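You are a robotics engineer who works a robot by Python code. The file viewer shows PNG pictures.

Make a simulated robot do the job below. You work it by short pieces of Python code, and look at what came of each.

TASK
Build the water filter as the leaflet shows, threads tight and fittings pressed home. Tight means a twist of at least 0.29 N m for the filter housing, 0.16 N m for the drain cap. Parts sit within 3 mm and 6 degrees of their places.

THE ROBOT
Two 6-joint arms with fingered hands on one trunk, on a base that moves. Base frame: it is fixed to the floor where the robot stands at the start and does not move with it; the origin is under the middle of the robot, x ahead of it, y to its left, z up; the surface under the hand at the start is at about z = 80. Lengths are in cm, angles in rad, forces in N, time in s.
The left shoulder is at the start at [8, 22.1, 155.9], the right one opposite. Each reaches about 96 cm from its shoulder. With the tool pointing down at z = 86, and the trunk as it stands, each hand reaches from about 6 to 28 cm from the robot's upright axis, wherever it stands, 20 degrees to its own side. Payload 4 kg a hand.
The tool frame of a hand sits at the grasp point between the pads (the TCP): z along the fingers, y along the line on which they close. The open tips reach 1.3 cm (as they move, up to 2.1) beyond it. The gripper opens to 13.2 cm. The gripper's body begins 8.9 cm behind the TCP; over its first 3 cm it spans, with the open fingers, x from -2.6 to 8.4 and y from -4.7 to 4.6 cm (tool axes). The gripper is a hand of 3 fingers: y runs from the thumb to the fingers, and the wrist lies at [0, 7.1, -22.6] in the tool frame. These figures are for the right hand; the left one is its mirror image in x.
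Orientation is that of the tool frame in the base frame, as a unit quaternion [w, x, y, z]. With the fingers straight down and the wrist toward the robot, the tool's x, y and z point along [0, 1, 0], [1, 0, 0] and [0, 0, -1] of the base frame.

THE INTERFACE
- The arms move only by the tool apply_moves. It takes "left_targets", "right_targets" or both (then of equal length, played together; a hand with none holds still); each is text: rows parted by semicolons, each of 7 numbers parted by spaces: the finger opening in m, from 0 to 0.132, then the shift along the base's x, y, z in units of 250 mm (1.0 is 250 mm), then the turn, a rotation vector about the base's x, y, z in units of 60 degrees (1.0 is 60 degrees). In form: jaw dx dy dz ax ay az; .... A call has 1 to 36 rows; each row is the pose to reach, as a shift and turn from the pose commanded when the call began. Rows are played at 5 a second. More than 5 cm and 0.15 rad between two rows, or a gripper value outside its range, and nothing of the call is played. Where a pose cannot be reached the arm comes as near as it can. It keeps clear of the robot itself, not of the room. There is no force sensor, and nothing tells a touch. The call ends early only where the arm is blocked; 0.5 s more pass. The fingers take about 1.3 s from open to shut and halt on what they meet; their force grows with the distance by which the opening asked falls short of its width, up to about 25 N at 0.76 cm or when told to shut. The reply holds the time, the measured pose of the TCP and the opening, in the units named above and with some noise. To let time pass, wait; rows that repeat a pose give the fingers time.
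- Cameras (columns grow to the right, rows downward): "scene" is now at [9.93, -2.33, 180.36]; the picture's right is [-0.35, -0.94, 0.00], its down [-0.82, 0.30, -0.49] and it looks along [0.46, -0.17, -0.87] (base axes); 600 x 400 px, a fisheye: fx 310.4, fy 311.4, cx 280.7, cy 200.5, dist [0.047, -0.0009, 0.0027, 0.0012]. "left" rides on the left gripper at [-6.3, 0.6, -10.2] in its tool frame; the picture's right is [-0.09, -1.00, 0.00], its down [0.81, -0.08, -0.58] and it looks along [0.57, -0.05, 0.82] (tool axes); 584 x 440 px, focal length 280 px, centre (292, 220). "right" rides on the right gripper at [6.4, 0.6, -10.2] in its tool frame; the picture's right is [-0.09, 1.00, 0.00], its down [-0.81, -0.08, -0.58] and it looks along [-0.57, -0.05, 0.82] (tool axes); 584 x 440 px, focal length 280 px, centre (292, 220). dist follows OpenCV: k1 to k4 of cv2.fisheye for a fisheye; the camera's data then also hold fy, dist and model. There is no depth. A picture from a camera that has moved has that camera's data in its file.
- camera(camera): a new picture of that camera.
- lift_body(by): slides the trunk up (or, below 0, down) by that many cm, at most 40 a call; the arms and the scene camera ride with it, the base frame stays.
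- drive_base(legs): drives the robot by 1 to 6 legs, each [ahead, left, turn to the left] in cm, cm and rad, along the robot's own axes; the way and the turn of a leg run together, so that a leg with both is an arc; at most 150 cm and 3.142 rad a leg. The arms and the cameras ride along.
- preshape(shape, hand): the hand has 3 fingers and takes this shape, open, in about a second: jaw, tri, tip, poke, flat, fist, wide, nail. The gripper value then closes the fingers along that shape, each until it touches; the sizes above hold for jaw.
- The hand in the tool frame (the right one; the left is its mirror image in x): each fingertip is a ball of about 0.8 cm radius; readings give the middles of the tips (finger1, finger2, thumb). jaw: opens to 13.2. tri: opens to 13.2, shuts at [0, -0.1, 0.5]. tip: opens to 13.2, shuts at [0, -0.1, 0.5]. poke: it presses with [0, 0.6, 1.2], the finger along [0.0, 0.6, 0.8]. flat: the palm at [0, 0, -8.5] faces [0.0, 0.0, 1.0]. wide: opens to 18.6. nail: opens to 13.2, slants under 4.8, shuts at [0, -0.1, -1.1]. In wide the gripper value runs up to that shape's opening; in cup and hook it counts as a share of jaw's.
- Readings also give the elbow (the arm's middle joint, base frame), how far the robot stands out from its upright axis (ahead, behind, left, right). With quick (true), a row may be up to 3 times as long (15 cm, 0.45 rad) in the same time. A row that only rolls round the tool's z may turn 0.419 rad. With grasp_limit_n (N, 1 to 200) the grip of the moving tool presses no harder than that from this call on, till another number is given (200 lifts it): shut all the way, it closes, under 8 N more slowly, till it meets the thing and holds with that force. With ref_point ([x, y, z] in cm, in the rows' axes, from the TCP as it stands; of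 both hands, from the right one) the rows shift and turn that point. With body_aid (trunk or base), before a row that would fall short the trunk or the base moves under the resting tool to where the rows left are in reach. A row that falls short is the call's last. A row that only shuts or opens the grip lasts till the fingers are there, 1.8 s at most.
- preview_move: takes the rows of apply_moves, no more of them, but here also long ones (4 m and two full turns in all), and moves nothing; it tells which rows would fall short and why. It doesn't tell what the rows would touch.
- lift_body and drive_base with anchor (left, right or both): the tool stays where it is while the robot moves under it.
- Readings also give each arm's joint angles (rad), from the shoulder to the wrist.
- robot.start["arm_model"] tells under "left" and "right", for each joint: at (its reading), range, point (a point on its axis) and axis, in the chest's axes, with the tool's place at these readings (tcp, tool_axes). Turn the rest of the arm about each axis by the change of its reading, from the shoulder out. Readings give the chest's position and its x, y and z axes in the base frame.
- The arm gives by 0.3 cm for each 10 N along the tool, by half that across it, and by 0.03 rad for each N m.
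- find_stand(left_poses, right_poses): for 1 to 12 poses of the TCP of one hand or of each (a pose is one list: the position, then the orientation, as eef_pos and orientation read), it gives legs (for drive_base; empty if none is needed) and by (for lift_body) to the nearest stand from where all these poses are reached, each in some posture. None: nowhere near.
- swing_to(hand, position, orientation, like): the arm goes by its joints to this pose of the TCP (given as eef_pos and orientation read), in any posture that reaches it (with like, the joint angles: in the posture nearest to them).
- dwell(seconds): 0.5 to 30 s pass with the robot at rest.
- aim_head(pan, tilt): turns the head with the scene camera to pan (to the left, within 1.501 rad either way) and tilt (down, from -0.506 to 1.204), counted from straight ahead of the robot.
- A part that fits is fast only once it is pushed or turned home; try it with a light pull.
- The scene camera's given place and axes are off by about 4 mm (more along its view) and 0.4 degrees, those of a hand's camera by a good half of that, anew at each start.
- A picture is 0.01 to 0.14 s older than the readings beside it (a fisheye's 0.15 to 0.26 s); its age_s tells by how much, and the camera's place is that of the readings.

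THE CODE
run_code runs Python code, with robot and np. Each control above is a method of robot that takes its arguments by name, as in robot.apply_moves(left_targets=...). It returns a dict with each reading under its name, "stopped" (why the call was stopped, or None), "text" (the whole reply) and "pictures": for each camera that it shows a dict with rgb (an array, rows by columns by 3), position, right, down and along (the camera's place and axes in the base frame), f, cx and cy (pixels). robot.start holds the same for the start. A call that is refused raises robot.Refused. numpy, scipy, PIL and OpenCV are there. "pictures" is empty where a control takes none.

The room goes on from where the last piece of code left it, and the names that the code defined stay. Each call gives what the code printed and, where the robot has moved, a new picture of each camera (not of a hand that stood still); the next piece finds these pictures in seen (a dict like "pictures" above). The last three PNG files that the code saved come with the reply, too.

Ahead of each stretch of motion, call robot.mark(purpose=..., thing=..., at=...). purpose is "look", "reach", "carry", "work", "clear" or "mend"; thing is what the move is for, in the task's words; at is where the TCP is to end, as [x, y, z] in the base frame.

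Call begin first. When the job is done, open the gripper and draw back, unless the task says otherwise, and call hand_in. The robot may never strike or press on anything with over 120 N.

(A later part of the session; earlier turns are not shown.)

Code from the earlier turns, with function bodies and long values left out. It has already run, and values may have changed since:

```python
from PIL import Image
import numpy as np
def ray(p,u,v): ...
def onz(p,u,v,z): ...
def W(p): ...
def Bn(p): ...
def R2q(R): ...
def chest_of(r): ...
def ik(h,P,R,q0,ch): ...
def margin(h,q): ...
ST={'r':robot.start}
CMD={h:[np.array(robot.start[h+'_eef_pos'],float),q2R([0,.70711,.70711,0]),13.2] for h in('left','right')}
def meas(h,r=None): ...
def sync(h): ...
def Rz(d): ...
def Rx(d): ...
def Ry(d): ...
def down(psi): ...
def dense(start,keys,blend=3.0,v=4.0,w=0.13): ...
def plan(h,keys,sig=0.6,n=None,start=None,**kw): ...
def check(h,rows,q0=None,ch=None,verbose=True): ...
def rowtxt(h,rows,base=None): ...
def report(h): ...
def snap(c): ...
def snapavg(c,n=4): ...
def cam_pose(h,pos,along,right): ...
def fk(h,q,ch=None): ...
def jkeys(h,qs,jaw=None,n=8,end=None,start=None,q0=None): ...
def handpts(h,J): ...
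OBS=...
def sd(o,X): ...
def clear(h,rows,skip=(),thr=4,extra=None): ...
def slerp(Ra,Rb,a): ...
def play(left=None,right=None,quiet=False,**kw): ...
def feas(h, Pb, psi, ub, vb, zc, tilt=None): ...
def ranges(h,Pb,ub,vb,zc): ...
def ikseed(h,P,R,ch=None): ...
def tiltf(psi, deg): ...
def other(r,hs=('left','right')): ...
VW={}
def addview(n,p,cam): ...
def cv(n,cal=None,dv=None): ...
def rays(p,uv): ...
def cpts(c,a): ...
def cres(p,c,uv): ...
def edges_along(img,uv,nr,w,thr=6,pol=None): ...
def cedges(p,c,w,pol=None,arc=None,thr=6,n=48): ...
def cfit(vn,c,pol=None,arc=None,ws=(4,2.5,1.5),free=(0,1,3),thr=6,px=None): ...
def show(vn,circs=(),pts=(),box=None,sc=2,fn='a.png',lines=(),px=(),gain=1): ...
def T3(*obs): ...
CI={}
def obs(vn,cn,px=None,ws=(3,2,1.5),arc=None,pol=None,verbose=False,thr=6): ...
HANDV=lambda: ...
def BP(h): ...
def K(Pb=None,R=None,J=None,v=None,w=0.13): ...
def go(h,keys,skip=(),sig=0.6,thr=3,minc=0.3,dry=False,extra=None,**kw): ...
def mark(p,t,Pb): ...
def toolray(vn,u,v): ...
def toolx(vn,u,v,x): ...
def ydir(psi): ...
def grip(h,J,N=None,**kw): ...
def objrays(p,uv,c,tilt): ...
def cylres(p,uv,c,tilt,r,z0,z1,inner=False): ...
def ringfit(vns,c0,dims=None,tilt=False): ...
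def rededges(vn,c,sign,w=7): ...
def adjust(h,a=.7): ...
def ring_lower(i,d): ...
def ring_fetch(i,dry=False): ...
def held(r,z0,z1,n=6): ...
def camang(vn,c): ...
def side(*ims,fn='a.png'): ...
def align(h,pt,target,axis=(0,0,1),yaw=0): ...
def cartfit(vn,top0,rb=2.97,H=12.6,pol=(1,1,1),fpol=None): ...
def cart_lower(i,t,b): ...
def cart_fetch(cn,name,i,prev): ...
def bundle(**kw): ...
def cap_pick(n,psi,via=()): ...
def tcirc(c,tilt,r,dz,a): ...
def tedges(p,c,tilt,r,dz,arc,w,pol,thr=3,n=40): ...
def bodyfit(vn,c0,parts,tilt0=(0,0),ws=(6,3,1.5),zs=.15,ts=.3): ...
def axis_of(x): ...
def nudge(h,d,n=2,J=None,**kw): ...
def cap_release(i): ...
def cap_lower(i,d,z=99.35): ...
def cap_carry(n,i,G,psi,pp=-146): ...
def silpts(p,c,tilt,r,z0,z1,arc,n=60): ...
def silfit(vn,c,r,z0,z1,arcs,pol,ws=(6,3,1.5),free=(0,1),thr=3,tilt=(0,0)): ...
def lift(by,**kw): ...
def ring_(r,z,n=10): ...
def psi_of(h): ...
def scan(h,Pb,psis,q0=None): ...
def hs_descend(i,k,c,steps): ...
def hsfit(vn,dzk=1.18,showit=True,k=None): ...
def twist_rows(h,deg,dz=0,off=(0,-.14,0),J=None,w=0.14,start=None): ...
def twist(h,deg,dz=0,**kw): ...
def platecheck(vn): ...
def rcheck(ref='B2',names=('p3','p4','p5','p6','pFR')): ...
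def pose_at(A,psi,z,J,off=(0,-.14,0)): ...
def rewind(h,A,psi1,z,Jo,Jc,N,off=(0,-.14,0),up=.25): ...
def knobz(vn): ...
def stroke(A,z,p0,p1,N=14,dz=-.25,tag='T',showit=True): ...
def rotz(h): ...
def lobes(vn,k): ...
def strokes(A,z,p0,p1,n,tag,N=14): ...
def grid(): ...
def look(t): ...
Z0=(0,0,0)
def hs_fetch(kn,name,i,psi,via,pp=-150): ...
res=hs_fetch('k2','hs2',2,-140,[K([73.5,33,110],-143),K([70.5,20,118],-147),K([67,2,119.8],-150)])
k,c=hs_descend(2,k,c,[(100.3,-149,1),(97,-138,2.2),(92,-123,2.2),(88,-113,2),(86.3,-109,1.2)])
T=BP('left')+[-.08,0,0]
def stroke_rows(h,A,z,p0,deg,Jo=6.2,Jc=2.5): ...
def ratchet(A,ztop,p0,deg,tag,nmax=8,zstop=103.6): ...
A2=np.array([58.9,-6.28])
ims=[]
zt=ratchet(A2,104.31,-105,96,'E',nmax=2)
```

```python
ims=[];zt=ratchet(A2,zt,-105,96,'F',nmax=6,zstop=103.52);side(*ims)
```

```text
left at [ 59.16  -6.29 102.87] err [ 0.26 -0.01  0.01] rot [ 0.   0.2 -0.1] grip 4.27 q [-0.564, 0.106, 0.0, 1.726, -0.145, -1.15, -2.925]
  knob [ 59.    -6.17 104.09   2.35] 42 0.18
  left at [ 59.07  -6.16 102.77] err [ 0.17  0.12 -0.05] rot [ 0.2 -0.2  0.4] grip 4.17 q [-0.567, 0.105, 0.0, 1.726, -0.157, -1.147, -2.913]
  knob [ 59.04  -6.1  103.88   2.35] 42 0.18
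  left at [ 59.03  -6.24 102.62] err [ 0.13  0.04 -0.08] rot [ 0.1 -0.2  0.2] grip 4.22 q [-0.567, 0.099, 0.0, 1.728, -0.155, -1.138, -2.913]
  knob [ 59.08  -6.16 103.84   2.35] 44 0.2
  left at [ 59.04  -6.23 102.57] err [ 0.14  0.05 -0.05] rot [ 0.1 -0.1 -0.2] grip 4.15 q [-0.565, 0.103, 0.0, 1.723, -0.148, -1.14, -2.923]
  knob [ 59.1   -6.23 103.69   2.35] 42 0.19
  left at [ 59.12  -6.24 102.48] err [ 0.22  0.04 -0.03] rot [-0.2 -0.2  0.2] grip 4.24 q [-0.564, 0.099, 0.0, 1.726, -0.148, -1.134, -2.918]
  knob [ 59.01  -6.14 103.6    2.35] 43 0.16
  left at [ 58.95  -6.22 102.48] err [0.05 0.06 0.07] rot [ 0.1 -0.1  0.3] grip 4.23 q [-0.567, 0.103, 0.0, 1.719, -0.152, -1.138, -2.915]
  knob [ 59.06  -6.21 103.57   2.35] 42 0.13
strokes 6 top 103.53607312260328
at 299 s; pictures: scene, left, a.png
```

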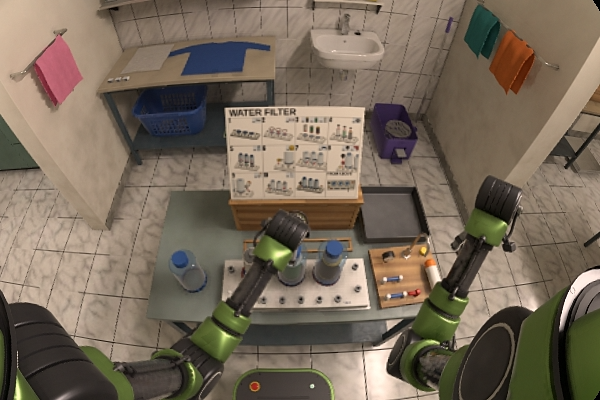

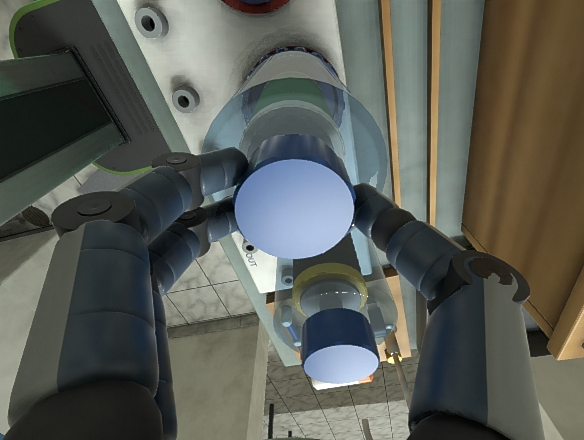

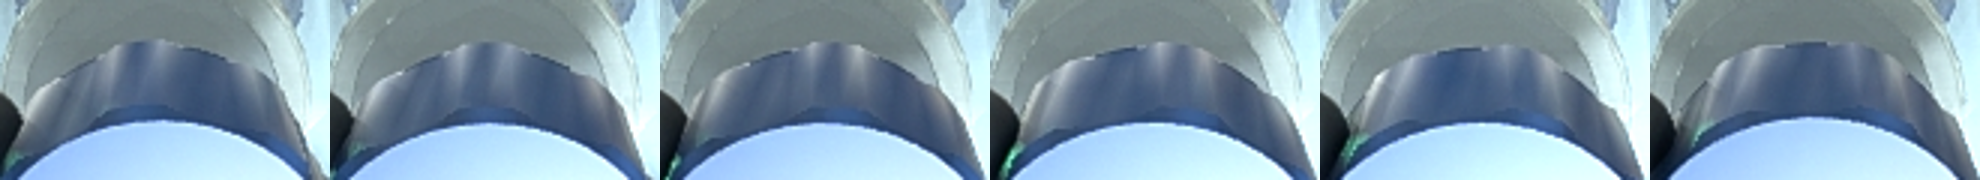

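```python
def finish(A,ztop,p0,first,pend,tag,N=20,step=12):
    rows=stroke_rows('left',A,ztop-1.05,p0,first);q,mm,bad=check('left',rows,verbose=False)
    if bad:print('NOT PLAYED');return
    play(left=rows,grasp_limit_n=N);look(tag+'0');p=p0-first;i=0
    while rotz('left')<.95 and p-step>=pend:
        twist('left',-step,off=Z0);p-=step;i+=1;look(tag+str(i))
    knobz(tag+str(i));print('psi',p,'lag',rotz('left'))
ims=[];finish(A2,103.52,-105,48,-201,'G');side(*ims)
```

```text
left at [ 59.    -6.16 102.23] err [ 0.1   0.12 -0.06] rot [ 0.1 -0.1  0.6] grip 4.23 q [-0.668, 0.197, 0.0, 1.595, -0.635, -1.484, -2.026]
  left at [ 59.04  -6.09 102.27] err [ 0.14  0.19 -0.02] rot [ 0.1 -0.1  0.9] grip 4.24 q [-0.653, 0.166, 0.0, 1.635, -0.56, -1.372, -2.213]
  left at [ 59.1   -6.47 102.19] err [ 0.2  -0.19 -0.1 ] rot [0.2 0.1 1.1] grip 4.18 q [-0.632, 0.14, 0.0, 1.669, -0.456, -1.274, -2.417]
  knob [ 59.08  -6.19 103.41   2.35] 47 0.15
psi -177 lag 1.139793392009851
at 307 s; pictures: scene, left, a.png
```

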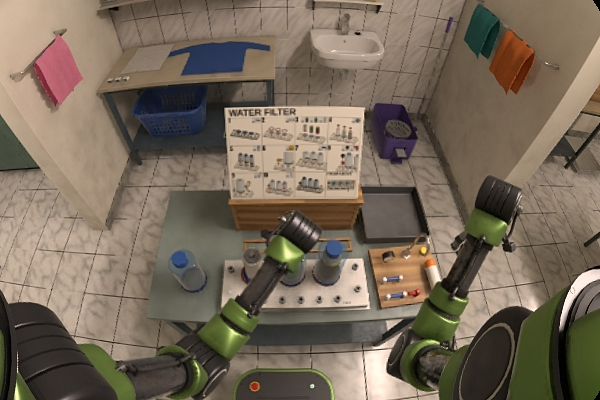

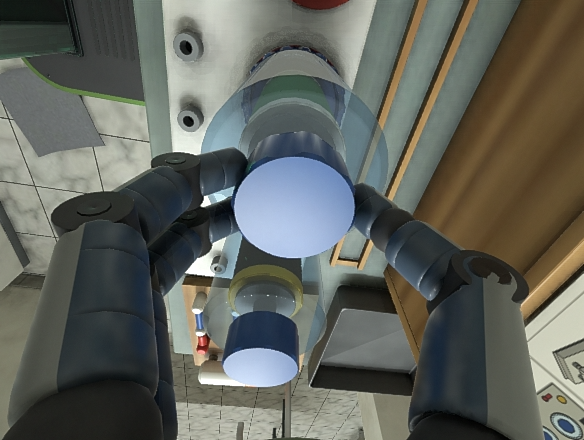

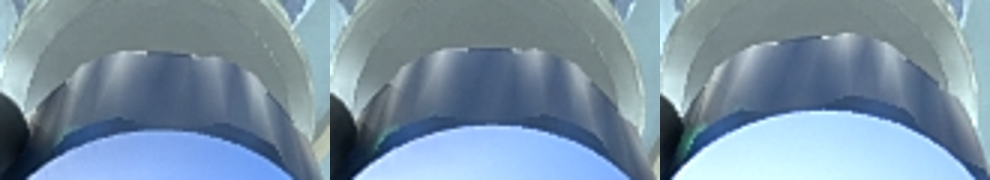

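```python
S=BP('left');mark('clear','filter housing',S+[0,0,5])
grip('left',6.6);print('lag after release',rotz('left'))
OBS['H2']=('cyl',*CI['sp2'][:2],4.7,84,101);OBS['H2k']=('cyl',*CI['sp2'][:2],2.5,84,103.6)
for n in('c2','c2k'):OBS.pop(n)
k=CI['k1'];mark('reach','filter housing',[k[0],k[1],97.9])
go('left',[K(S+[0,0,4.3],-177,6.6,2.5),K([58.5,12,106],-158),K([k[0],k[1]-1.5,104.5],-142),K([k[0],k[1],102.3],-140,6.6,2)],skip=('H2k',),minc=0)
addview('H6',snapavg('left'),'left');obs('H6','k1',ws=(8,3,1.5),verbose=True,pol=(-1,-1,-1));bundle(verbose=['k1'])
if np.linalg.norm(CI['k1'][:2]-k[:2])<.4:
    res=hs_fetch('k1','hs1',1,-140,[K([58.5,25,112],-143),K([59,19,119],-147)],pp=-148)
    for z in(115,110,104.3,102.3):print(z,[x for x in scan('left',[59,5.7,z],range(-150,-85,10))])
    print(scan('left',[59,5.7,102.5],range(-150,-200,-5)))
```

```text
left at [ 59.06  -6.46 102.14] err [ 0.16 -0.18 -0.15] rot [0.2 0.1 0.2] grip 6.54 q [-0.63, 0.14, 0.0, 1.669, -0.449, -1.267, -2.433]
lag after release 0.24635620791121532
left 14 rows; margins [1.24 1.1  0.59 2.43 0.62 0.43] err 0.0002 jump 0.09 bad [] end q [ 0.13 -0.05  0.    1.89 -0.38 -1.24 -2.56]
  clearance {'H2': (0.6, 0, 0), 'hs1k': (2.3, 13, 8)}
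  left at [ 58.03  27.86 102.17] err [ 0.08 -0.03 -0.13] rot [ 0.1 -0.3  0.1] grip 6.54 q [0.133, -0.063, 0.0, 1.899, -0.379, -1.239, -2.555]
H6 k1 [57.82 27.97 98.98  2.35] 26 0.22
right [-0.29 -0.09  0.01] [-0.21  0.06  0.04] sd [0.03 0.09 0.13] [0.06 0.06 0.06]
left [-0.19  0.13 -0.03] [-0.01  0.17 -0.28] sd [0.06 0.1  0.13] [0.07 0.08 0.06]
  k1 [57.89 27.95 99.03  2.36] sd [0.06 0.06 0.16] 2
worst [(0.29, ('VL2', 'k2')), (0.29, ('V2', 'r1')), (0.27, ('R0', 'r3')), (0.25, ('VL2', 'dB'))]
left 5 rows; margins [1.73 1.09 0.69 2.47 0.78 0.45] err 0.0002 jump 0.04 bad [] end q [ 0.13 -0.06  0.    1.77 -0.39 -1.13 -2.51]
  clearance {}
  left at [57.75 27.89 97.99] err [-0.1  -0.02 -0.06] rot [ 0.1 -0.1 -0.1] grip 6.46 q [0.134, -0.077, 0.0, 1.791, -0.396, -1.129, -2.508]
  left at [57.73 27.9  97.97] err [-0.11 -0.01 -0.08] rot [ 0.1 -0.1 -0.2] grip 4.27 q [0.134, -0.075, 0.0, 1.791, -0.394, -1.129, -2.51]
[[-1.2, 2.91, 0.53], [1.15, 2.79, 0.48], [0.04, -2.94, 0.28]]
left 13 rows; margins [1.44 1.09 0.38 2.27 0.17 0.35] err 0.0001 jump 0.10 bad [] end q [-0.43  0.23  0.    2.08 -0.59 -1.84 -2.45]
  clearance {'c1k': (1.9, 9, 20), 'H2': (2.5, 12, 20)}
  left at [ 59.15   5.67 119.35] err [ 0.08 -0.01  0.05] rot [ 0.2 -0.2  0.4] grip 4.24 q [-0.44, 0.22, 0.0, 2.101, -0.606, -1.841, -2.442]
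worst [(0.29, ('VL2', 'k2')), (0.29, ('V2', 'r1')), (0.27, ('R0', 'r3')), (0.25, ('VL2', 'dB'))]
Hh1 knob [ 58.86   5.49 120.46   2.35] 41 0.36 foot [ 59.25   5.87 101.46] r [4.72] 99 med 0.41 tcp [ 59.15   5.67 119.35]
115 [(-150, 0.29, 4), (-140, 0.21, 4), (-130, 0.12, 4), (-120, 0.03, 4), (-110, -0.06, 4), (-100, -0.16, 4), (-90, -0.26, 4)]
110 [(-150, 0.41, 4), (-140, 0.32, 4), (-130, 0.23, 4), (-120, 0.13, 4), (-110, 0.03, 4), (-100, -0.07, 4), (-90, -0.16, 4)]
104.3 [(-150, 0.55, 4), (-140, 0.46, 4), (-130, 0.35, 4), (-120, 0.25, 4), (-110, 0.15, 4), (-100, 0.05, 4), (-90, -0.05, 4)]
102.3 [(-150, 0.6, 4), (-140, 0.5, 4), (-130, 0.4, 4), (-120, 0.29, 4), (-110, 0.19, 4), (-100, 0.09, 4), (-90, -0.01, 4)]
[(-150, 0.6, 4), (-155, 0.64, 4), (-160, 0.62, 5), (-165, 0.53, 5), (-170, 0.43, 5), (-175, 0.34, 5), (-180, 0.23, 5), (-185, 0.13, 5), (-190, 0.02, 5), (-195, -0.09, 5)]
at 317 s; pictures: scene, left, a.png
```

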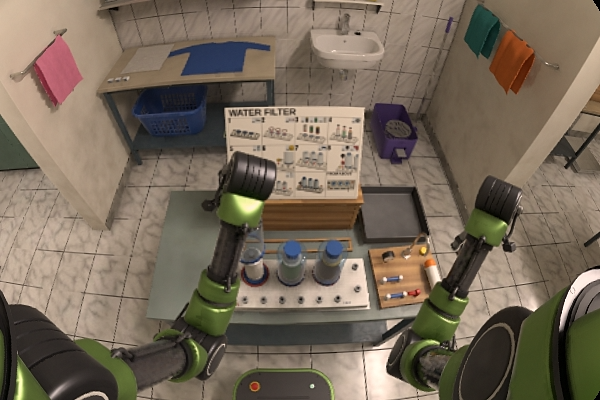

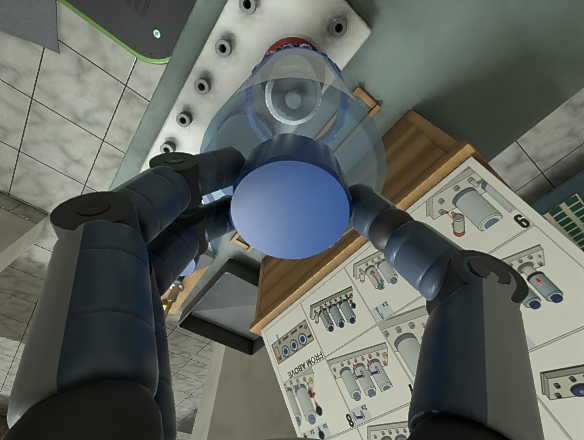

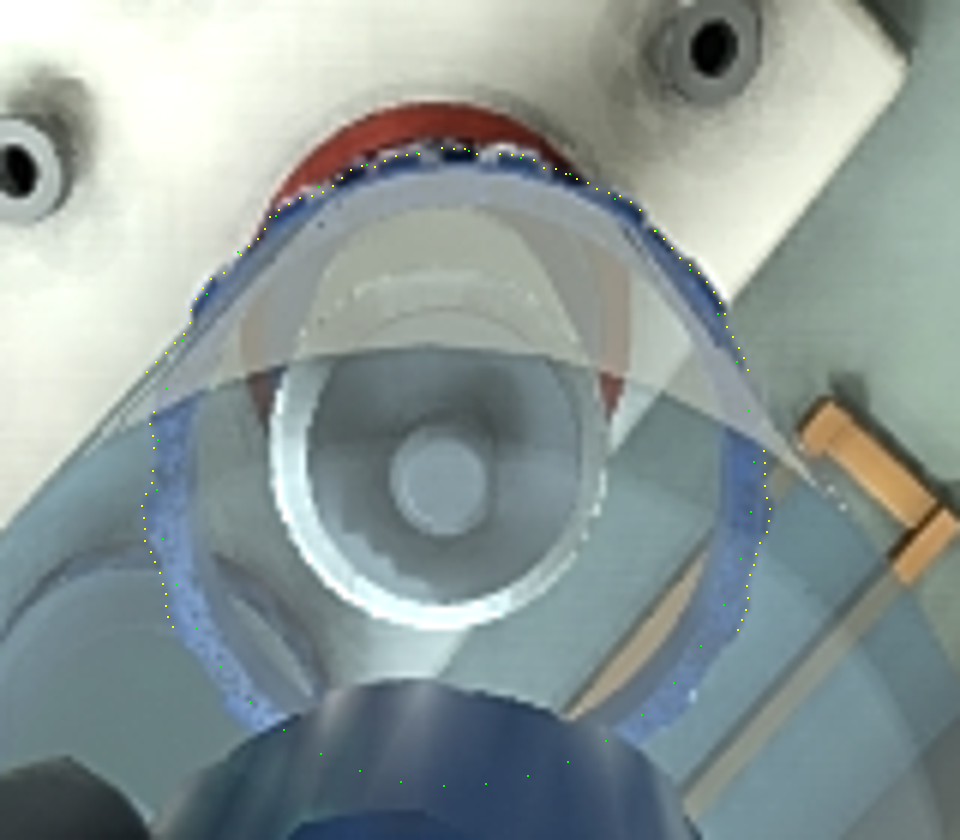

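```python
k,c=res;c=c+[-.04,.05,0]
k,c=hs_descend(1,k,c,[(100.3,-147,1),(97,-135,2.2),(92,-118,2.2),(88,-106,2),(86.3,-101,1.2)])
print(CI['sp1'],VW['Hd1']['dv'])
```

```text
left 11 rows; margins [1.43 1.34 0.49 2.15 0.07 0.56] err 0.0001 jump 0.13 bad [] end q [-0.43  0.2   0.    1.65 -0.7  -1.93 -1.55]
  clearance {'H2': (2.1, 2, 20)}
  left at [ 59.26   6.02 103.99] err [ 0.2   0.02 -0.15] rot [ 0.3  0.1 -0. ] grip 4.24 q [-0.438, 0.19, 0.0, 1.662, -0.709, -1.939, -1.548]
worst [(0.29, ('VL2', 'k2')), (0.29, ('V2', 'r1')), (0.27, ('R0', 'r3')), (0.25, ('VL2', 'dB'))]
Hd1 knob [ 59.03   5.73 105.19   2.35] 38 0.21 foot [59.09  5.75 86.19] r [4.74] 71 med 0.46 tcp [ 59.26   6.02 103.99]
[59.069  5.693 87.116  0.671] [ 0.    -0.018 -0.007  0.001  0.    -0.   ]
at 320 s; pictures: scene, left, a.png
```

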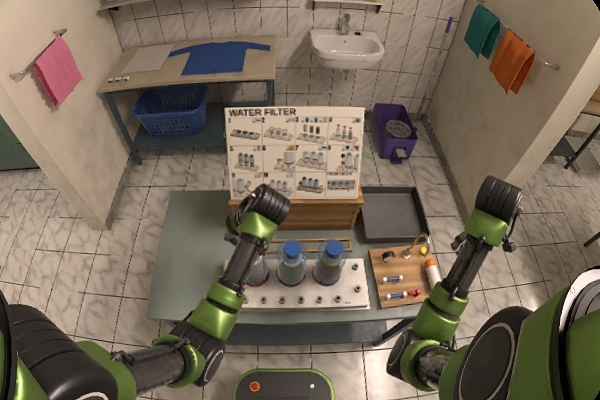

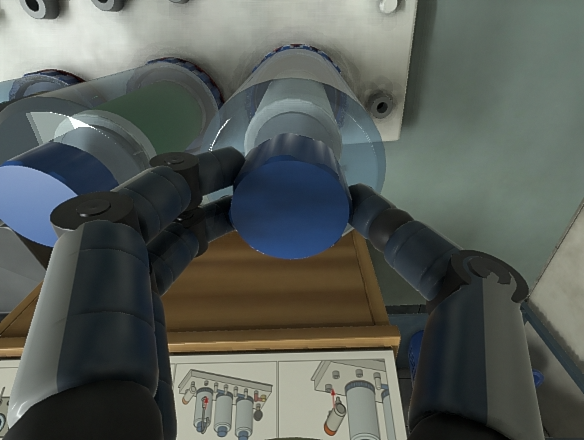

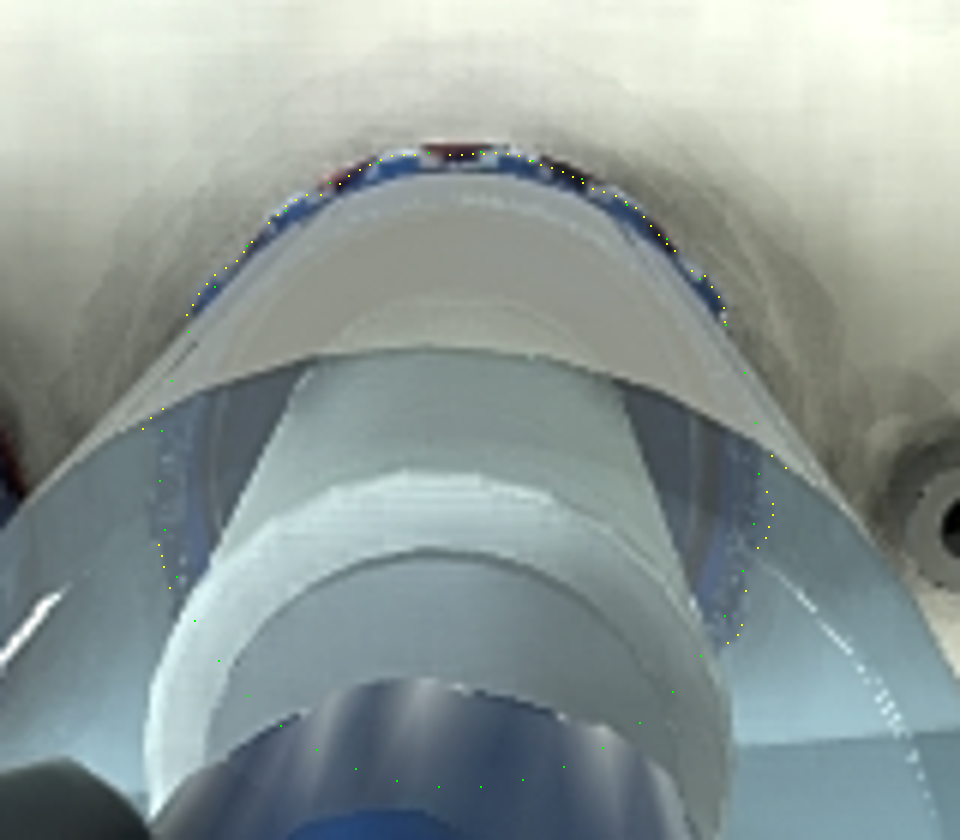

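```python
T=BP('left')+[.03,-.04,0];T[2]=103.1
go('left',[K(T,CMD['left'][1],None,.4)],skip=('c1','c1k'))
mark('work','filter housing',T)
twist('left',-85,dz=-.08,off=(-.08,.22,0))
ims=[];look('I1');kz=knobz('I1')[2];platecheck('I1')
A1=np.array([58.94,5.72])
if kz<104.5:
    zt=ratchet(A1,104.32,-98,89,'J',nmax=3);side(*ims)
```

```text
left 5 rows; margins [1.44 1.34 0.91 2.16 0.08 1.45] err 0.0001 jump 0.01 bad [] end q [-0.43  0.19  0.    1.63 -0.69 -1.91 -1.53]
  clearance {}
  left at [ 59.2    5.89 103.25] err [ 0.11 -0.07  0.15] rot [ 0.4  0.1 -0. ] grip 4.21 q [-0.44, 0.188, 0.0, 1.641, -0.705, -1.923, -1.532]
  left at [ 59.24   5.72 103.36] err [0.07 0.06 0.34] rot [-0.1 -0.3  0.1] grip 4.21 q [-0.326, -0.002, 0.0, 1.869, -0.147, -1.206, -2.902]
  knob [ 58.98   5.77 104.24   2.35] 44 0.18
  plate shift {'p1': [0.03, 0.11], 'p2': [0.0, 0.16]}
  left at [ 59.18   5.79 103.01] err [ 0.24  0.07 -0.11] rot [ 0.2 -0.1  0.1] grip 4.2 q [-0.335, -0.024, 0.0, 1.885, -0.159, -1.175, -2.911]
  knob [ 59.08   5.78 104.23   2.35] 46 0.16
  left at [ 59.16   5.76 102.97] err [ 0.22  0.04 -0.06] rot [0.2 0.  0.3] grip 4.16 q [-0.335, -0.023, 0.0, 1.881, -0.159, -1.176, -2.909]
  knob [ 59.08   5.79 104.14   2.35] 47 0.22
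  left at [ 59.12   5.85 102.85] err [ 0.18  0.13 -0.09] rot [ 0.2 -0.1  0.3] grip 4.15 q [-0.335, -0.024, 0.0, 1.88, -0.161, -1.168, -2.908]
  knob [ 59.14   5.9  104.06   2.35] 47 0.18
strokes 3 top 104.05688295014156
at 341 s; pictures: scene, left, a.png
```

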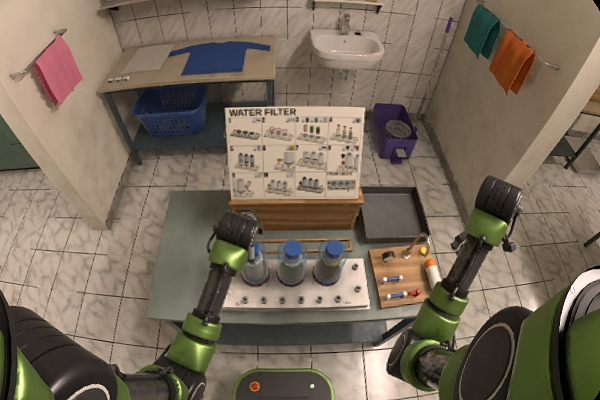

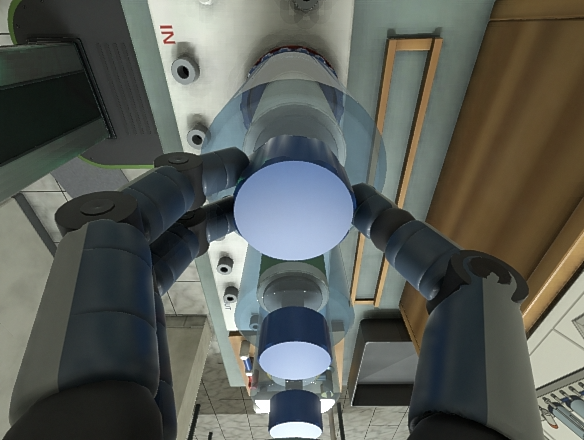

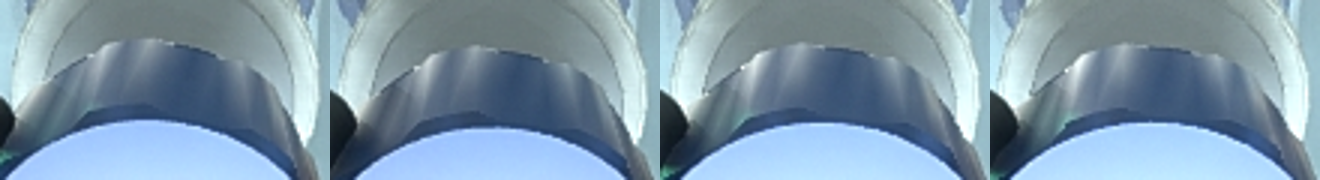

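```python
ims=[];zt=ratchet(A1+[-.04,-.03],zt,-98,89,'K',nmax=6,zstop=103.45)
if rotz('left')<.7:
    ims=ims[-1:];finish(A1+[-.04,-.03],103.5,-105,26,-186,'M')
side(*ims)
```

```text
left at [ 59.03   5.89 102.87] err [0.13 0.2  0.01] rot [ 0.1 -0.2  0.3] grip 4.15 q [-0.333, -0.028, 0.0, 1.883, -0.159, -1.168, -2.908]
  knob [ 59.     5.8  103.92   2.35] 46 0.15
  left at [ 59.09   5.93 102.69] err [ 0.19  0.24 -0.06] rot [ 0.  -0.2  0.4] grip 4.2 q [-0.333, -0.024, 0.0, 1.874, -0.161, -1.168, -2.906]
  knob [ 59.05   5.83 103.94   2.35] 46 0.18
  left at [ 59.18   5.92 102.62] err [ 0.28  0.23 -0.07] rot [ 0.1 -0.2  0.4] grip 4.33 q [-0.333, -0.026, 0.0, 1.874, -0.161, -1.161, -2.904]
  knob [ 59.12   5.82 103.84   2.35] 47 0.16
  left at [ 59.12   5.87 102.49] err [ 0.22  0.18 -0.13] rot [ 0.2 -0.1  0.2] grip 4.15 q [-0.335, -0.026, 0.0, 1.873, -0.161, -1.162, -2.908]
  knob [ 59.04   5.79 103.56   2.35] 47 0.14
  left at [ 59.11   6.   102.43] err [ 0.21  0.31 -0.03] rot [ 0.1 -0.2  0.3] grip 4.11 q [-0.333, -0.028, 0.0, 1.871, -0.159, -1.159, -2.908]
  knob [ 58.96   5.88 103.58   2.35] 47 0.16
  left at [ 59.2    5.98 102.3 ] err [ 0.3   0.29 -0.08] rot [ 0.3 -0.1  0.2] grip 4.19 q [-0.333, -0.026, 0.0, 1.866, -0.159, -1.155, -2.908]
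  knob [ 59.1    5.93 103.45   2.35] 46 0.16
strokes 6 top 103.47447277269609
  left at [ 58.99   5.79 102.28] err [0.09 0.1  0.01] rot [-0.1  0.4  0.5] grip 4.34 q [-0.454, 0.098, 0.0, 1.721, -0.67, -1.609, -1.92]
  left at [ 59.     5.71 102.24] err [ 0.1   0.02 -0.03] rot [-0.  -0.1  0.8] grip 4.36 q [-0.443, 0.059, 0.0, 1.768, -0.618, -1.485, -2.084]
  left at [ 59.09   5.64 102.17] err [ 0.19 -0.05 -0.1 ] rot [-0.1 -0.3  1.3] grip 4.27 q [-0.426, 0.026, 0.0, 1.805, -0.538, -1.372, -2.264]
  knob [ 59.11   5.74 103.51   2.35] 34 0.22
psi -155 lag 1.3148957475871725
at 381 s; pictures: scene, left, a.png
```

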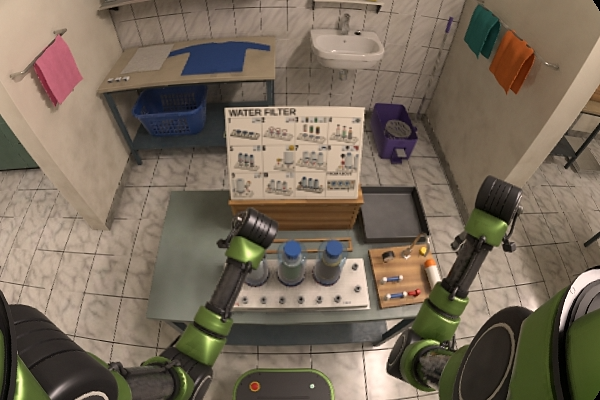

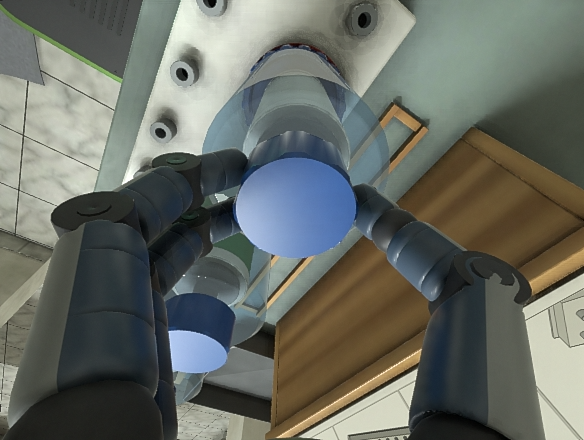

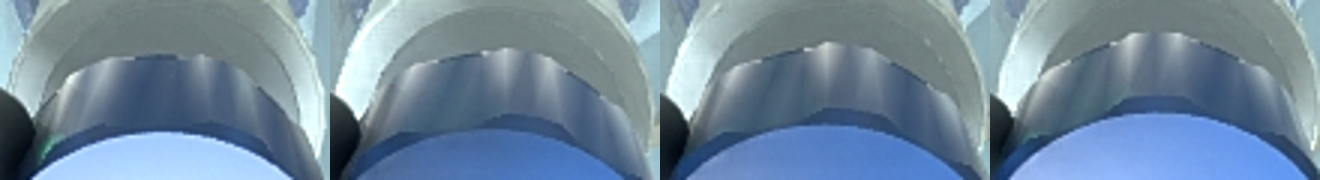

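```python
S=BP('left');mark('clear','filter housing',S+[0,0,5])
grip('left',6.6);print('lag after release',rotz('left'))
OBS['H1']=('cyl',*CI['sp1'][:2],4.7,84,101);OBS['H1k']=('cyl',*CI['sp1'][:2],2.5,84,103.6)
for n in('c1','c1k'):OBS.pop(n)
a=show('V9',box=(370,130,420,180),sc=8,fn=None);b=show('C1',box=(5,28,55,78),sc=8,fn=None,gain=1.2)
c_=show('B2',box=(210,40,390,230),sc=5.5,fn=None,gain=1.2)
im=Image.new('RGB',(1400,1045));im.paste(a,(0,0));im.paste(b,(0,410));im.paste(c_,(405,0));im.save('a.png')
```

```text
left at [ 59.01   5.62 102.23] err [ 0.11 -0.07 -0.04] rot [ 0.  -0.3  0.2] grip 6.49 q [-0.426, 0.023, 0.0, 1.808, -0.529, -1.36, -2.281]
lag after release 0.1820074087949352
at 383 s; pictures: scene, left, a.png
```

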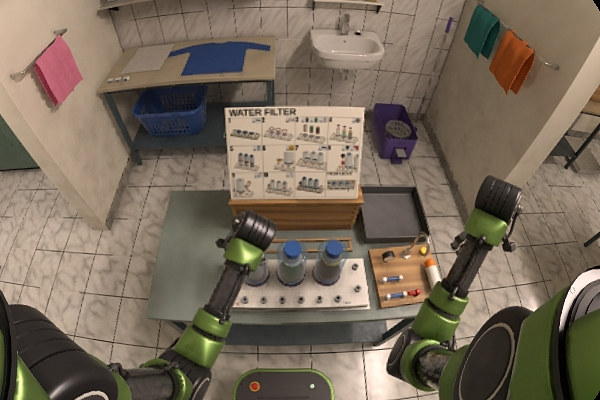

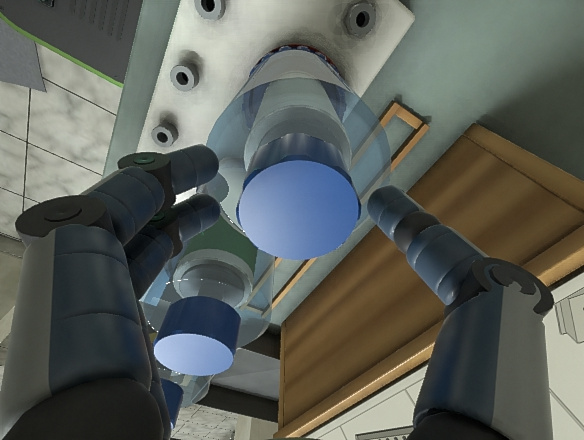

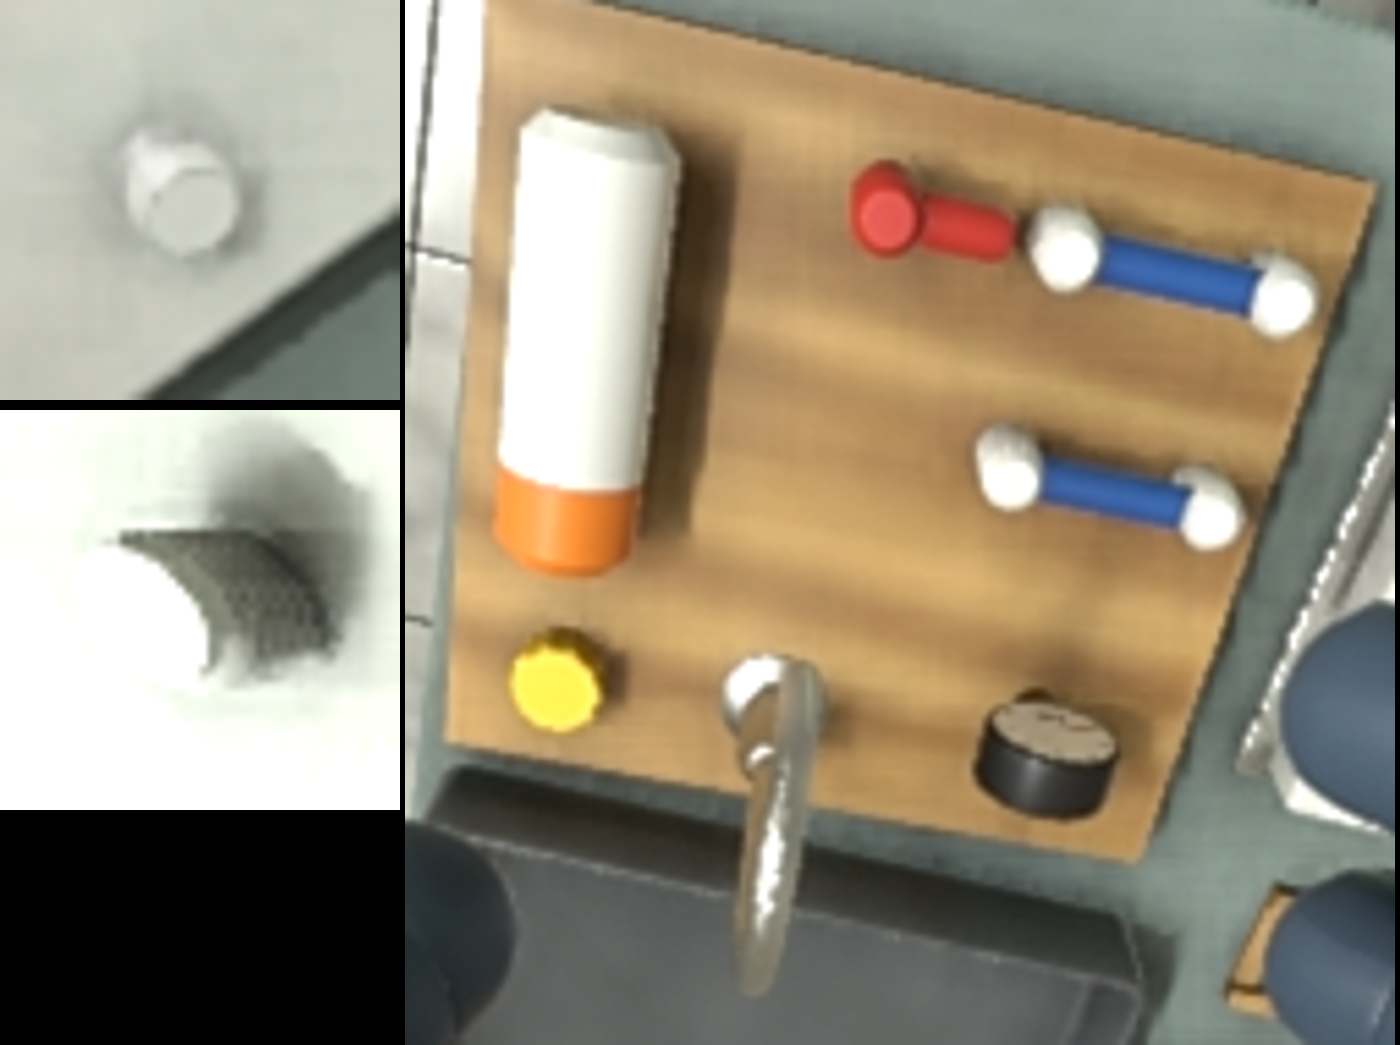

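```python
side(show('Z2',box=(165,225,325,440),sc=5,fn=None,gain=1.2),show('Hs3',box=(0,10,150,240),sc=4.6,fn=None,gain=1.2))
print('nipple',T3(('V9',370+193/8-.5,130+212/8-.5),('C1',5+140/8-.5,28+(615-410)/8-.5)))
print('elbow',T3(('B2',297.2,79),('B1',299.7,106.2)))
print('jA r',T3(('B2',329.8,85.8),('B1',348.9,115.8)))
print('jA l',T3(('B2',369,94.5),('B1',405.8,128.2)))
print('jB r',T3(('B2',319.8,126.1),('B1',331.6,170.1)))
for n,px in(('FR',(224.3,39)),('FL',(386,73)),('BL',(343,196)),('BR',(217,174.5))):print('board',n,onz(cv('B2'),*px,82))
```

```text
nipple (array([52.275, 14.025, 85.467]), [array([-0.1,  0. ]), array([-0.1, -0.1])])
elbow (array([ 49.798, -49.6  ,  86.473]), [array([ 0.6, -0.1]), array([-1. ,  0.1])])
jA r (array([ 49.358, -45.078,  87.091]), [array([ 0.5, -0.4]), array([-0.7,  0.5])])
jA l (array([ 49.13 , -39.229,  86.501]), [array([ 0.1, -0.1]), array([-0.1,  0.2])])
jB r (array([ 55.333, -44.471,  85.773]), [array([ 0.4, -0.1]), array([-0.6,  0.2])])
board FR [ 48.115 -60.841  82.   ]
board FL [ 46.225 -36.628  82.   ]
board BL [ 68.079 -35.296  82.   ]
board BR [ 69.672 -59.61   82.   ]
at 383 s; pictures: a.png
```

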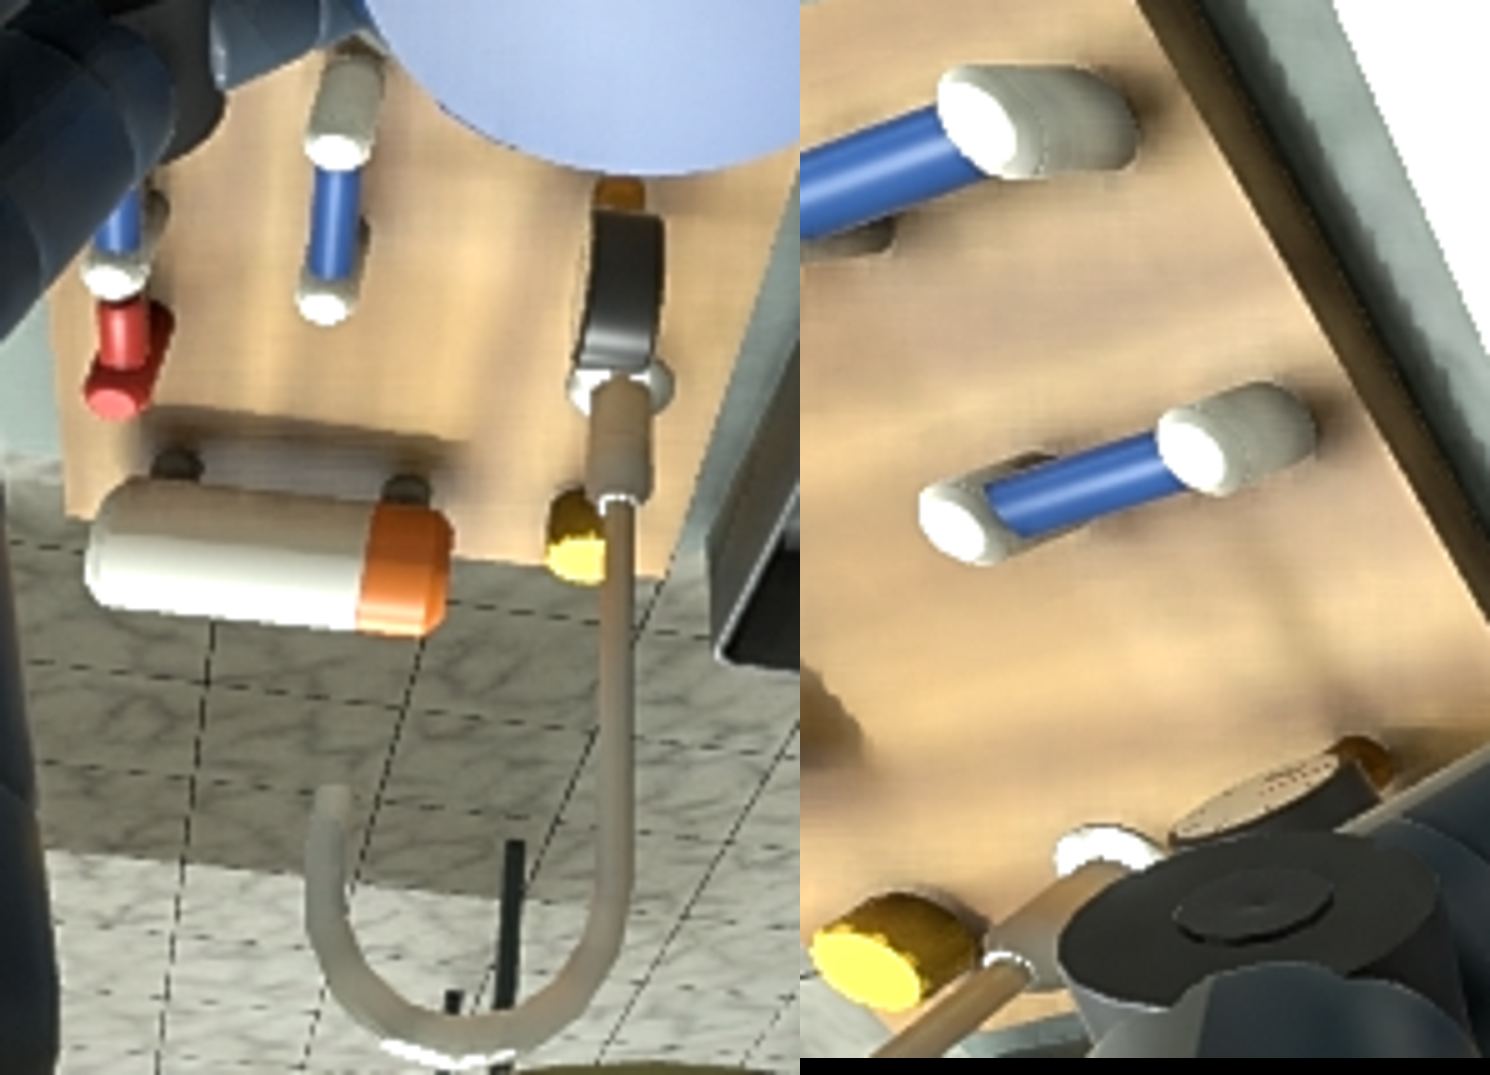

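```python
Zp=lambda X,Y:('Z2',165+(X+.5)/5-.5,225+(Y+.5)/5-.5);Hp=lambda X,Y:('Hs3',(X-800+.5)/4.6-.5,10+(Y+.5)/4.6-.5)
B2p=lambda X,Y:('B2',210+(X-405+.5)/5.5-.5,40+(Y+.5)/5.5-.5);B1p=lambda X,Y:('B1',(X+.5)/2.6-.5,(Y+.5)/2.6-.5)
PT={}
for n,o in dict(cap=(B2p(556,688),Hp(867,968),Zp(579,560)),elbow=(B2p(887,217),B1p(780,277),Zp(114,402)),
  jAr=(B2p(1066,254),B1p(908,302),Zp(114,284)),jAl=(B2p(1282,302),B1p(1056,334),Hp(977,125)),
  jBr=(B2p(1011,476),B1p(863,443),Zp(324,309),Hp(951,520)),jBl=(B2p(1211,514),Zp(338,151),Hp(1191,452)),
  tapsh=(B2p(762,757),B1p(703,622),Zp(620,500),Hp(1008,964)),tapbase=(B2p(775,702),B1p(706,570),Zp(620,388)),
  boardBR=(B2p(445,742),Zp(666,576)),boardFR=(B1p(497,110),Zp(67,517))).items():
    X,e=T3(*o);PT[n]=X;print(n,X,np.round(np.abs(e).max(),1))
def onv(vn,u,v,V):
    o,d=ray(cv(vn),u,v);return o+d*(V-o[1])/d[1]
V=PT['tapsh'][1]
for n,px in(('arc top',(450,1065)),('spout',(330,787)),('riser',(615,900))):print(n,onv(*Zp(*px),V))
for n,px in(('gauge top',(615,365)),):print(n,onv(*Zp(*px),-40.5))
for n,px in(('filter front',(90,560)),('filter back',(450,575))):print(n,onv(*Zp(*px),-56.5))
```

```text
cap [ 65.747 -56.061  84.187] 2.0
elbow [ 49.945 -49.501  85.355] 0.9
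jAr [ 49.682 -44.636  85.032] 1.2
jAl [ 49.411 -38.696  85.096] 1.9
jBr [ 55.619 -44.306  85.026] 1.3
jBl [ 55.327 -38.408  84.822] 2.2
tapsh [ 65.419 -49.147  86.584] 2.0
tapbase [ 65.373 -49.075  82.325] 1.1
boardBR [ 69.568 -59.614  82.049] 0.4
boardFR [ 47.619 -60.455  82.416] 1.4
arc top [ 61.784 -49.147 101.074]
spout [ 58.182 -49.147  95.661]
riser [ 65.422 -49.147  97.497]
gauge top [ 63.351 -40.5    88.612]
filter front [ 49.483 -56.5    86.228]
filter back [ 61.11  -56.5    85.077]
at 383 s; pictures: none, as the robot has not moved
```

```python
def capsule(a,b,r): return ('cap',np.array(a,float),np.array(b,float),r)
_sd=sd
def sd(o,X):
    if o[0]=='cap':
        d=o[2]-o[1];t=np.clip((X-o[1])@d/(d@d),0,1);return np.linalg.norm(X-o[1]-t[:,None]*d,axis=1)-o[3]
    return _sd(o,X)
OBS.pop('tap')
OBS.update(board=('box',(46,-61,80),(69.7,-35.3,82)),tray=('box',(72,-64,80),(97,-35,84.5)),tap1=capsule((65.4,-49.1,82),(65.4,-49.1,98),.9),tap2=capsule((64,-49.1,99.5),(59.8,-49.3,99.5),1.7),tap3=capsule((58.2,-49.4,95.6),(58.2,-49.4,98),.6),
  filt=capsule((51,-57.1,85.6),(60,-56.6,85.6),2.0),gauge=capsule((64.4,-40.3,83),(64.4,-40.3,86.6),2.1),jA=capsule((49.7,-44.6,84.2),(49.4,-38.7,84.2),.9),jB=capsule((55.6,-44.3,84.2),(55.3,-38.4,84.2),.9),elb=capsule((49.95,-49.5,84.4),(49.8,-46.8,84.4),1))
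def handpts(h,J):
    s=1 if h=='right' else -1;y=J/2+.85;pts=[];yd=np.interp(y,[.8,2.65,6.2,7.5],[2.9,4.2,6.67,7.6]);y2=np.interp(y,[.8,2.65,6.2,7.5],[4.5,5.1,6.1,6.5])
    for x,sg in((1.2,1),(-1.2,1),(0,-1)):
        pts+=[(x,sg*y,.5,.82),(x,sg*yd,-1.6,.9),(x,sg*y2,-4.9,1.1),(x,sg*3.5,-8.9,1.3)]
    pts+=[(0,0,-11,2.8),(0,2,-12,2.8),(0,-1.9,-11.5,2.7),(s*6.6,.6,-11,2.1),(s*4,1,-13,1.8),(0,3,-16,3.8),(0,7.1,-22.6,6)]
    return np.array(pts,float)
go('left',[K(S+[0,0,4.3],-155,6.6,2.5),K([57,18,109],-145),K([54,36,112],-125,4)],skip=('H1k',),minc=0)
cp=PT['cap'];mark('reach','drain cap',[cp[0],cp[1],83.6])
lift(-11)
adjust('right',1)
PRc=W([cp[0]-.5,cp[1]-1,96]);qg=ikseed('right',PRc,down(-125));print(qg)
q0=np.array(ST['r']['right_joint angles']);qm=(q0+qg)/2;qm[5]=-1.85;qm[0]+=.08
rows=plan('right',jkeys('right',[qm,qg],jaw=4.4,n=10)[:-1]+[(PRc,down(-125),4.4),K([cp[0],cp[1],88.5],-125,4.4,2.5)])
check('right',rows);clear('right',rows,thr=6);print([np.round(Bn(x[0]),0).tolist() for x in rows[::3]])
print(check('right',[(W([cp[0],cp[1],83.6]),down(-125),4.4)],q0=qg)[1]);clear('right',[(W([cp[0],cp[1],83.6]),down(-125),4.4)]);
```

```text
left 12 rows; margins [1.45 1.11 0.43 2.34 0.47 0.38] err 0.0000 jump 0.10 bad [] end q [ 0.34  0.01  0.    2.12 -0.39 -1.54 -2.62]
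  clearance {'H1': (0.6, 0, 0)}
  left at [ 54.04  36.03 112.02] err [0.04 0.03 0.02] rot [ 0.2 -0.  -0. ] grip 3.88 q [0.34, -0.007, 0.0, 2.14, -0.389, -1.534, -2.62]
stopped None {} base [7.39, -5.76, -0.363] chest [  9.21   -3.104 146.34 ]
  left at [ 54.1   35.96 101.15] err [0.04 0.03 0.02] rot [ 0.2 -0.  -0.1] grip 3.88 q [0.34, -0.009, 0.0, 2.133, -0.387, -1.525, -2.618]
  right at [ 50.25 -49.97 108.59] err [ 0.19  0.17 -0.06] rot [0.  0.3 0.1] grip 6.02 q [0.524, 0.133, 0.0, 2.22, -0.431, -1.761, -2.665]
[ 0.693  0.59   0.     1.126  0.706 -1.74   1.597]
right 39 rows; margins [1.18 1.3  0.37 2.16 0.16 0.38] err 0.0000 jump 0.13 bad [] end q [ 0.67  0.6   0.    0.89  0.69 -1.55  1.46]
  clearance {'tap2': (1.7, 38, 14), 'tap1': (2.3, 38, 10), 'filt': (1.2, 38, 4), 'board': (5.2, 38, 0), 'tray': (4.9, 38, 8)}
[[51.0, -50.0, 108.0], [55.0, -49.0, 107.0], [59.0, -49.0, 107.0], [63.0, -51.0, 107.0], [66.0, -53.0, 107.0], [67.0, -56.0, 106.0], [68.0, -59.0, 105.0], [69.0, -61.0, 103.0], [69.0, -62.0, 101.0], [68.0, -62.0, 99.0], [67.0, -61.0, 97.0], [66.0, -58.0, 96.0], [66.0, -56.0, 91.0]]
right 1 rows; margins [1.19 1.49 0.57 2.15 0.61 1.67] err 0.0000 jump 0.52 bad [] end q [ 0.67  0.68  0.    0.6   0.71 -1.4   1.33]
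[1.193 1.488 0.57  2.155 0.612 1.672]
  clearance {'bench': (2.3, 0, 0), 'board': (0.3, 0, 0), 'tray': (2.8, 0, 9), 'tap1': (2.0, 0, 14), 'tap2': (3.1, 0, 14), 'filt': (0.4, 0, 5)}
at 387 s; pictures: scene, right, left
```

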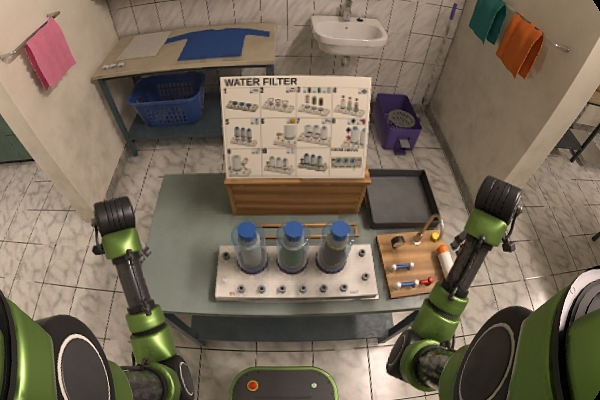

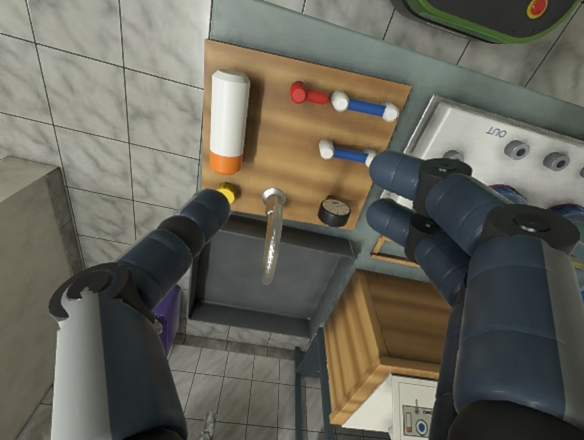

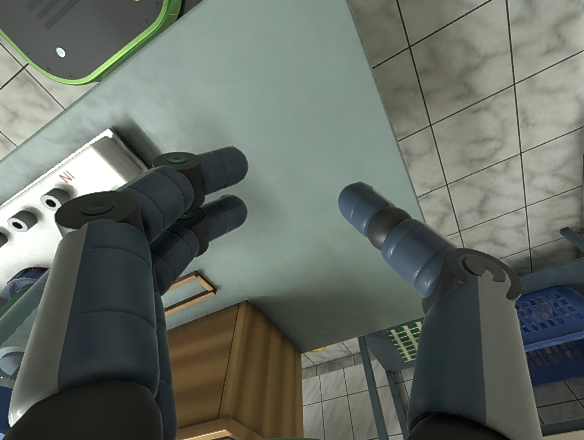

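```python
addview('B3',snapavg('right'),'right')
PRc=W([cp[0]+.3,cp[1]-1.2,96.5]);qg=ikseed('right',PRc,down(-120));qm=(q0+qg)/2;qm[5]=-1.85;qm[0]+=.08
ks=[(a,b,c,4,.143) for a,b,c in jkeys('right',[qm,qg],jaw=4.2,n=10)[:-1]+[(PRc,down(-120),4.2)]]
go('right',ks+[K([cp[0],cp[1],89.5],-120,4.2,2.5)],thr=4,minc=1)
addview('N1',snapavg('right'),'right');show('N1',pts=[cp],sc=2.5,gain=1.2)
```

```text
right 35 rows; margins [1.18 1.3  0.37 2.17 0.16 0.39] err 0.0000 jump 0.14 bad [] end q [ 0.67  0.62  0.    0.88  0.69 -1.62  1.41]
  clearance {'tap2': (1.7, 34, 14), 'tap1': (1.8, 34, 10), 'filt': (2.1, 34, 4)}
  right at [ 65.66 -55.93  89.12] err [-0.08  0.13 -0.38] rot [-0.  -0.1  0.2] grip 4.23 q [0.679, 0.597, 0.0, 0.92, 0.691, -1.632, 1.407]
at 395 s; pictures: scene, right, a.png
```

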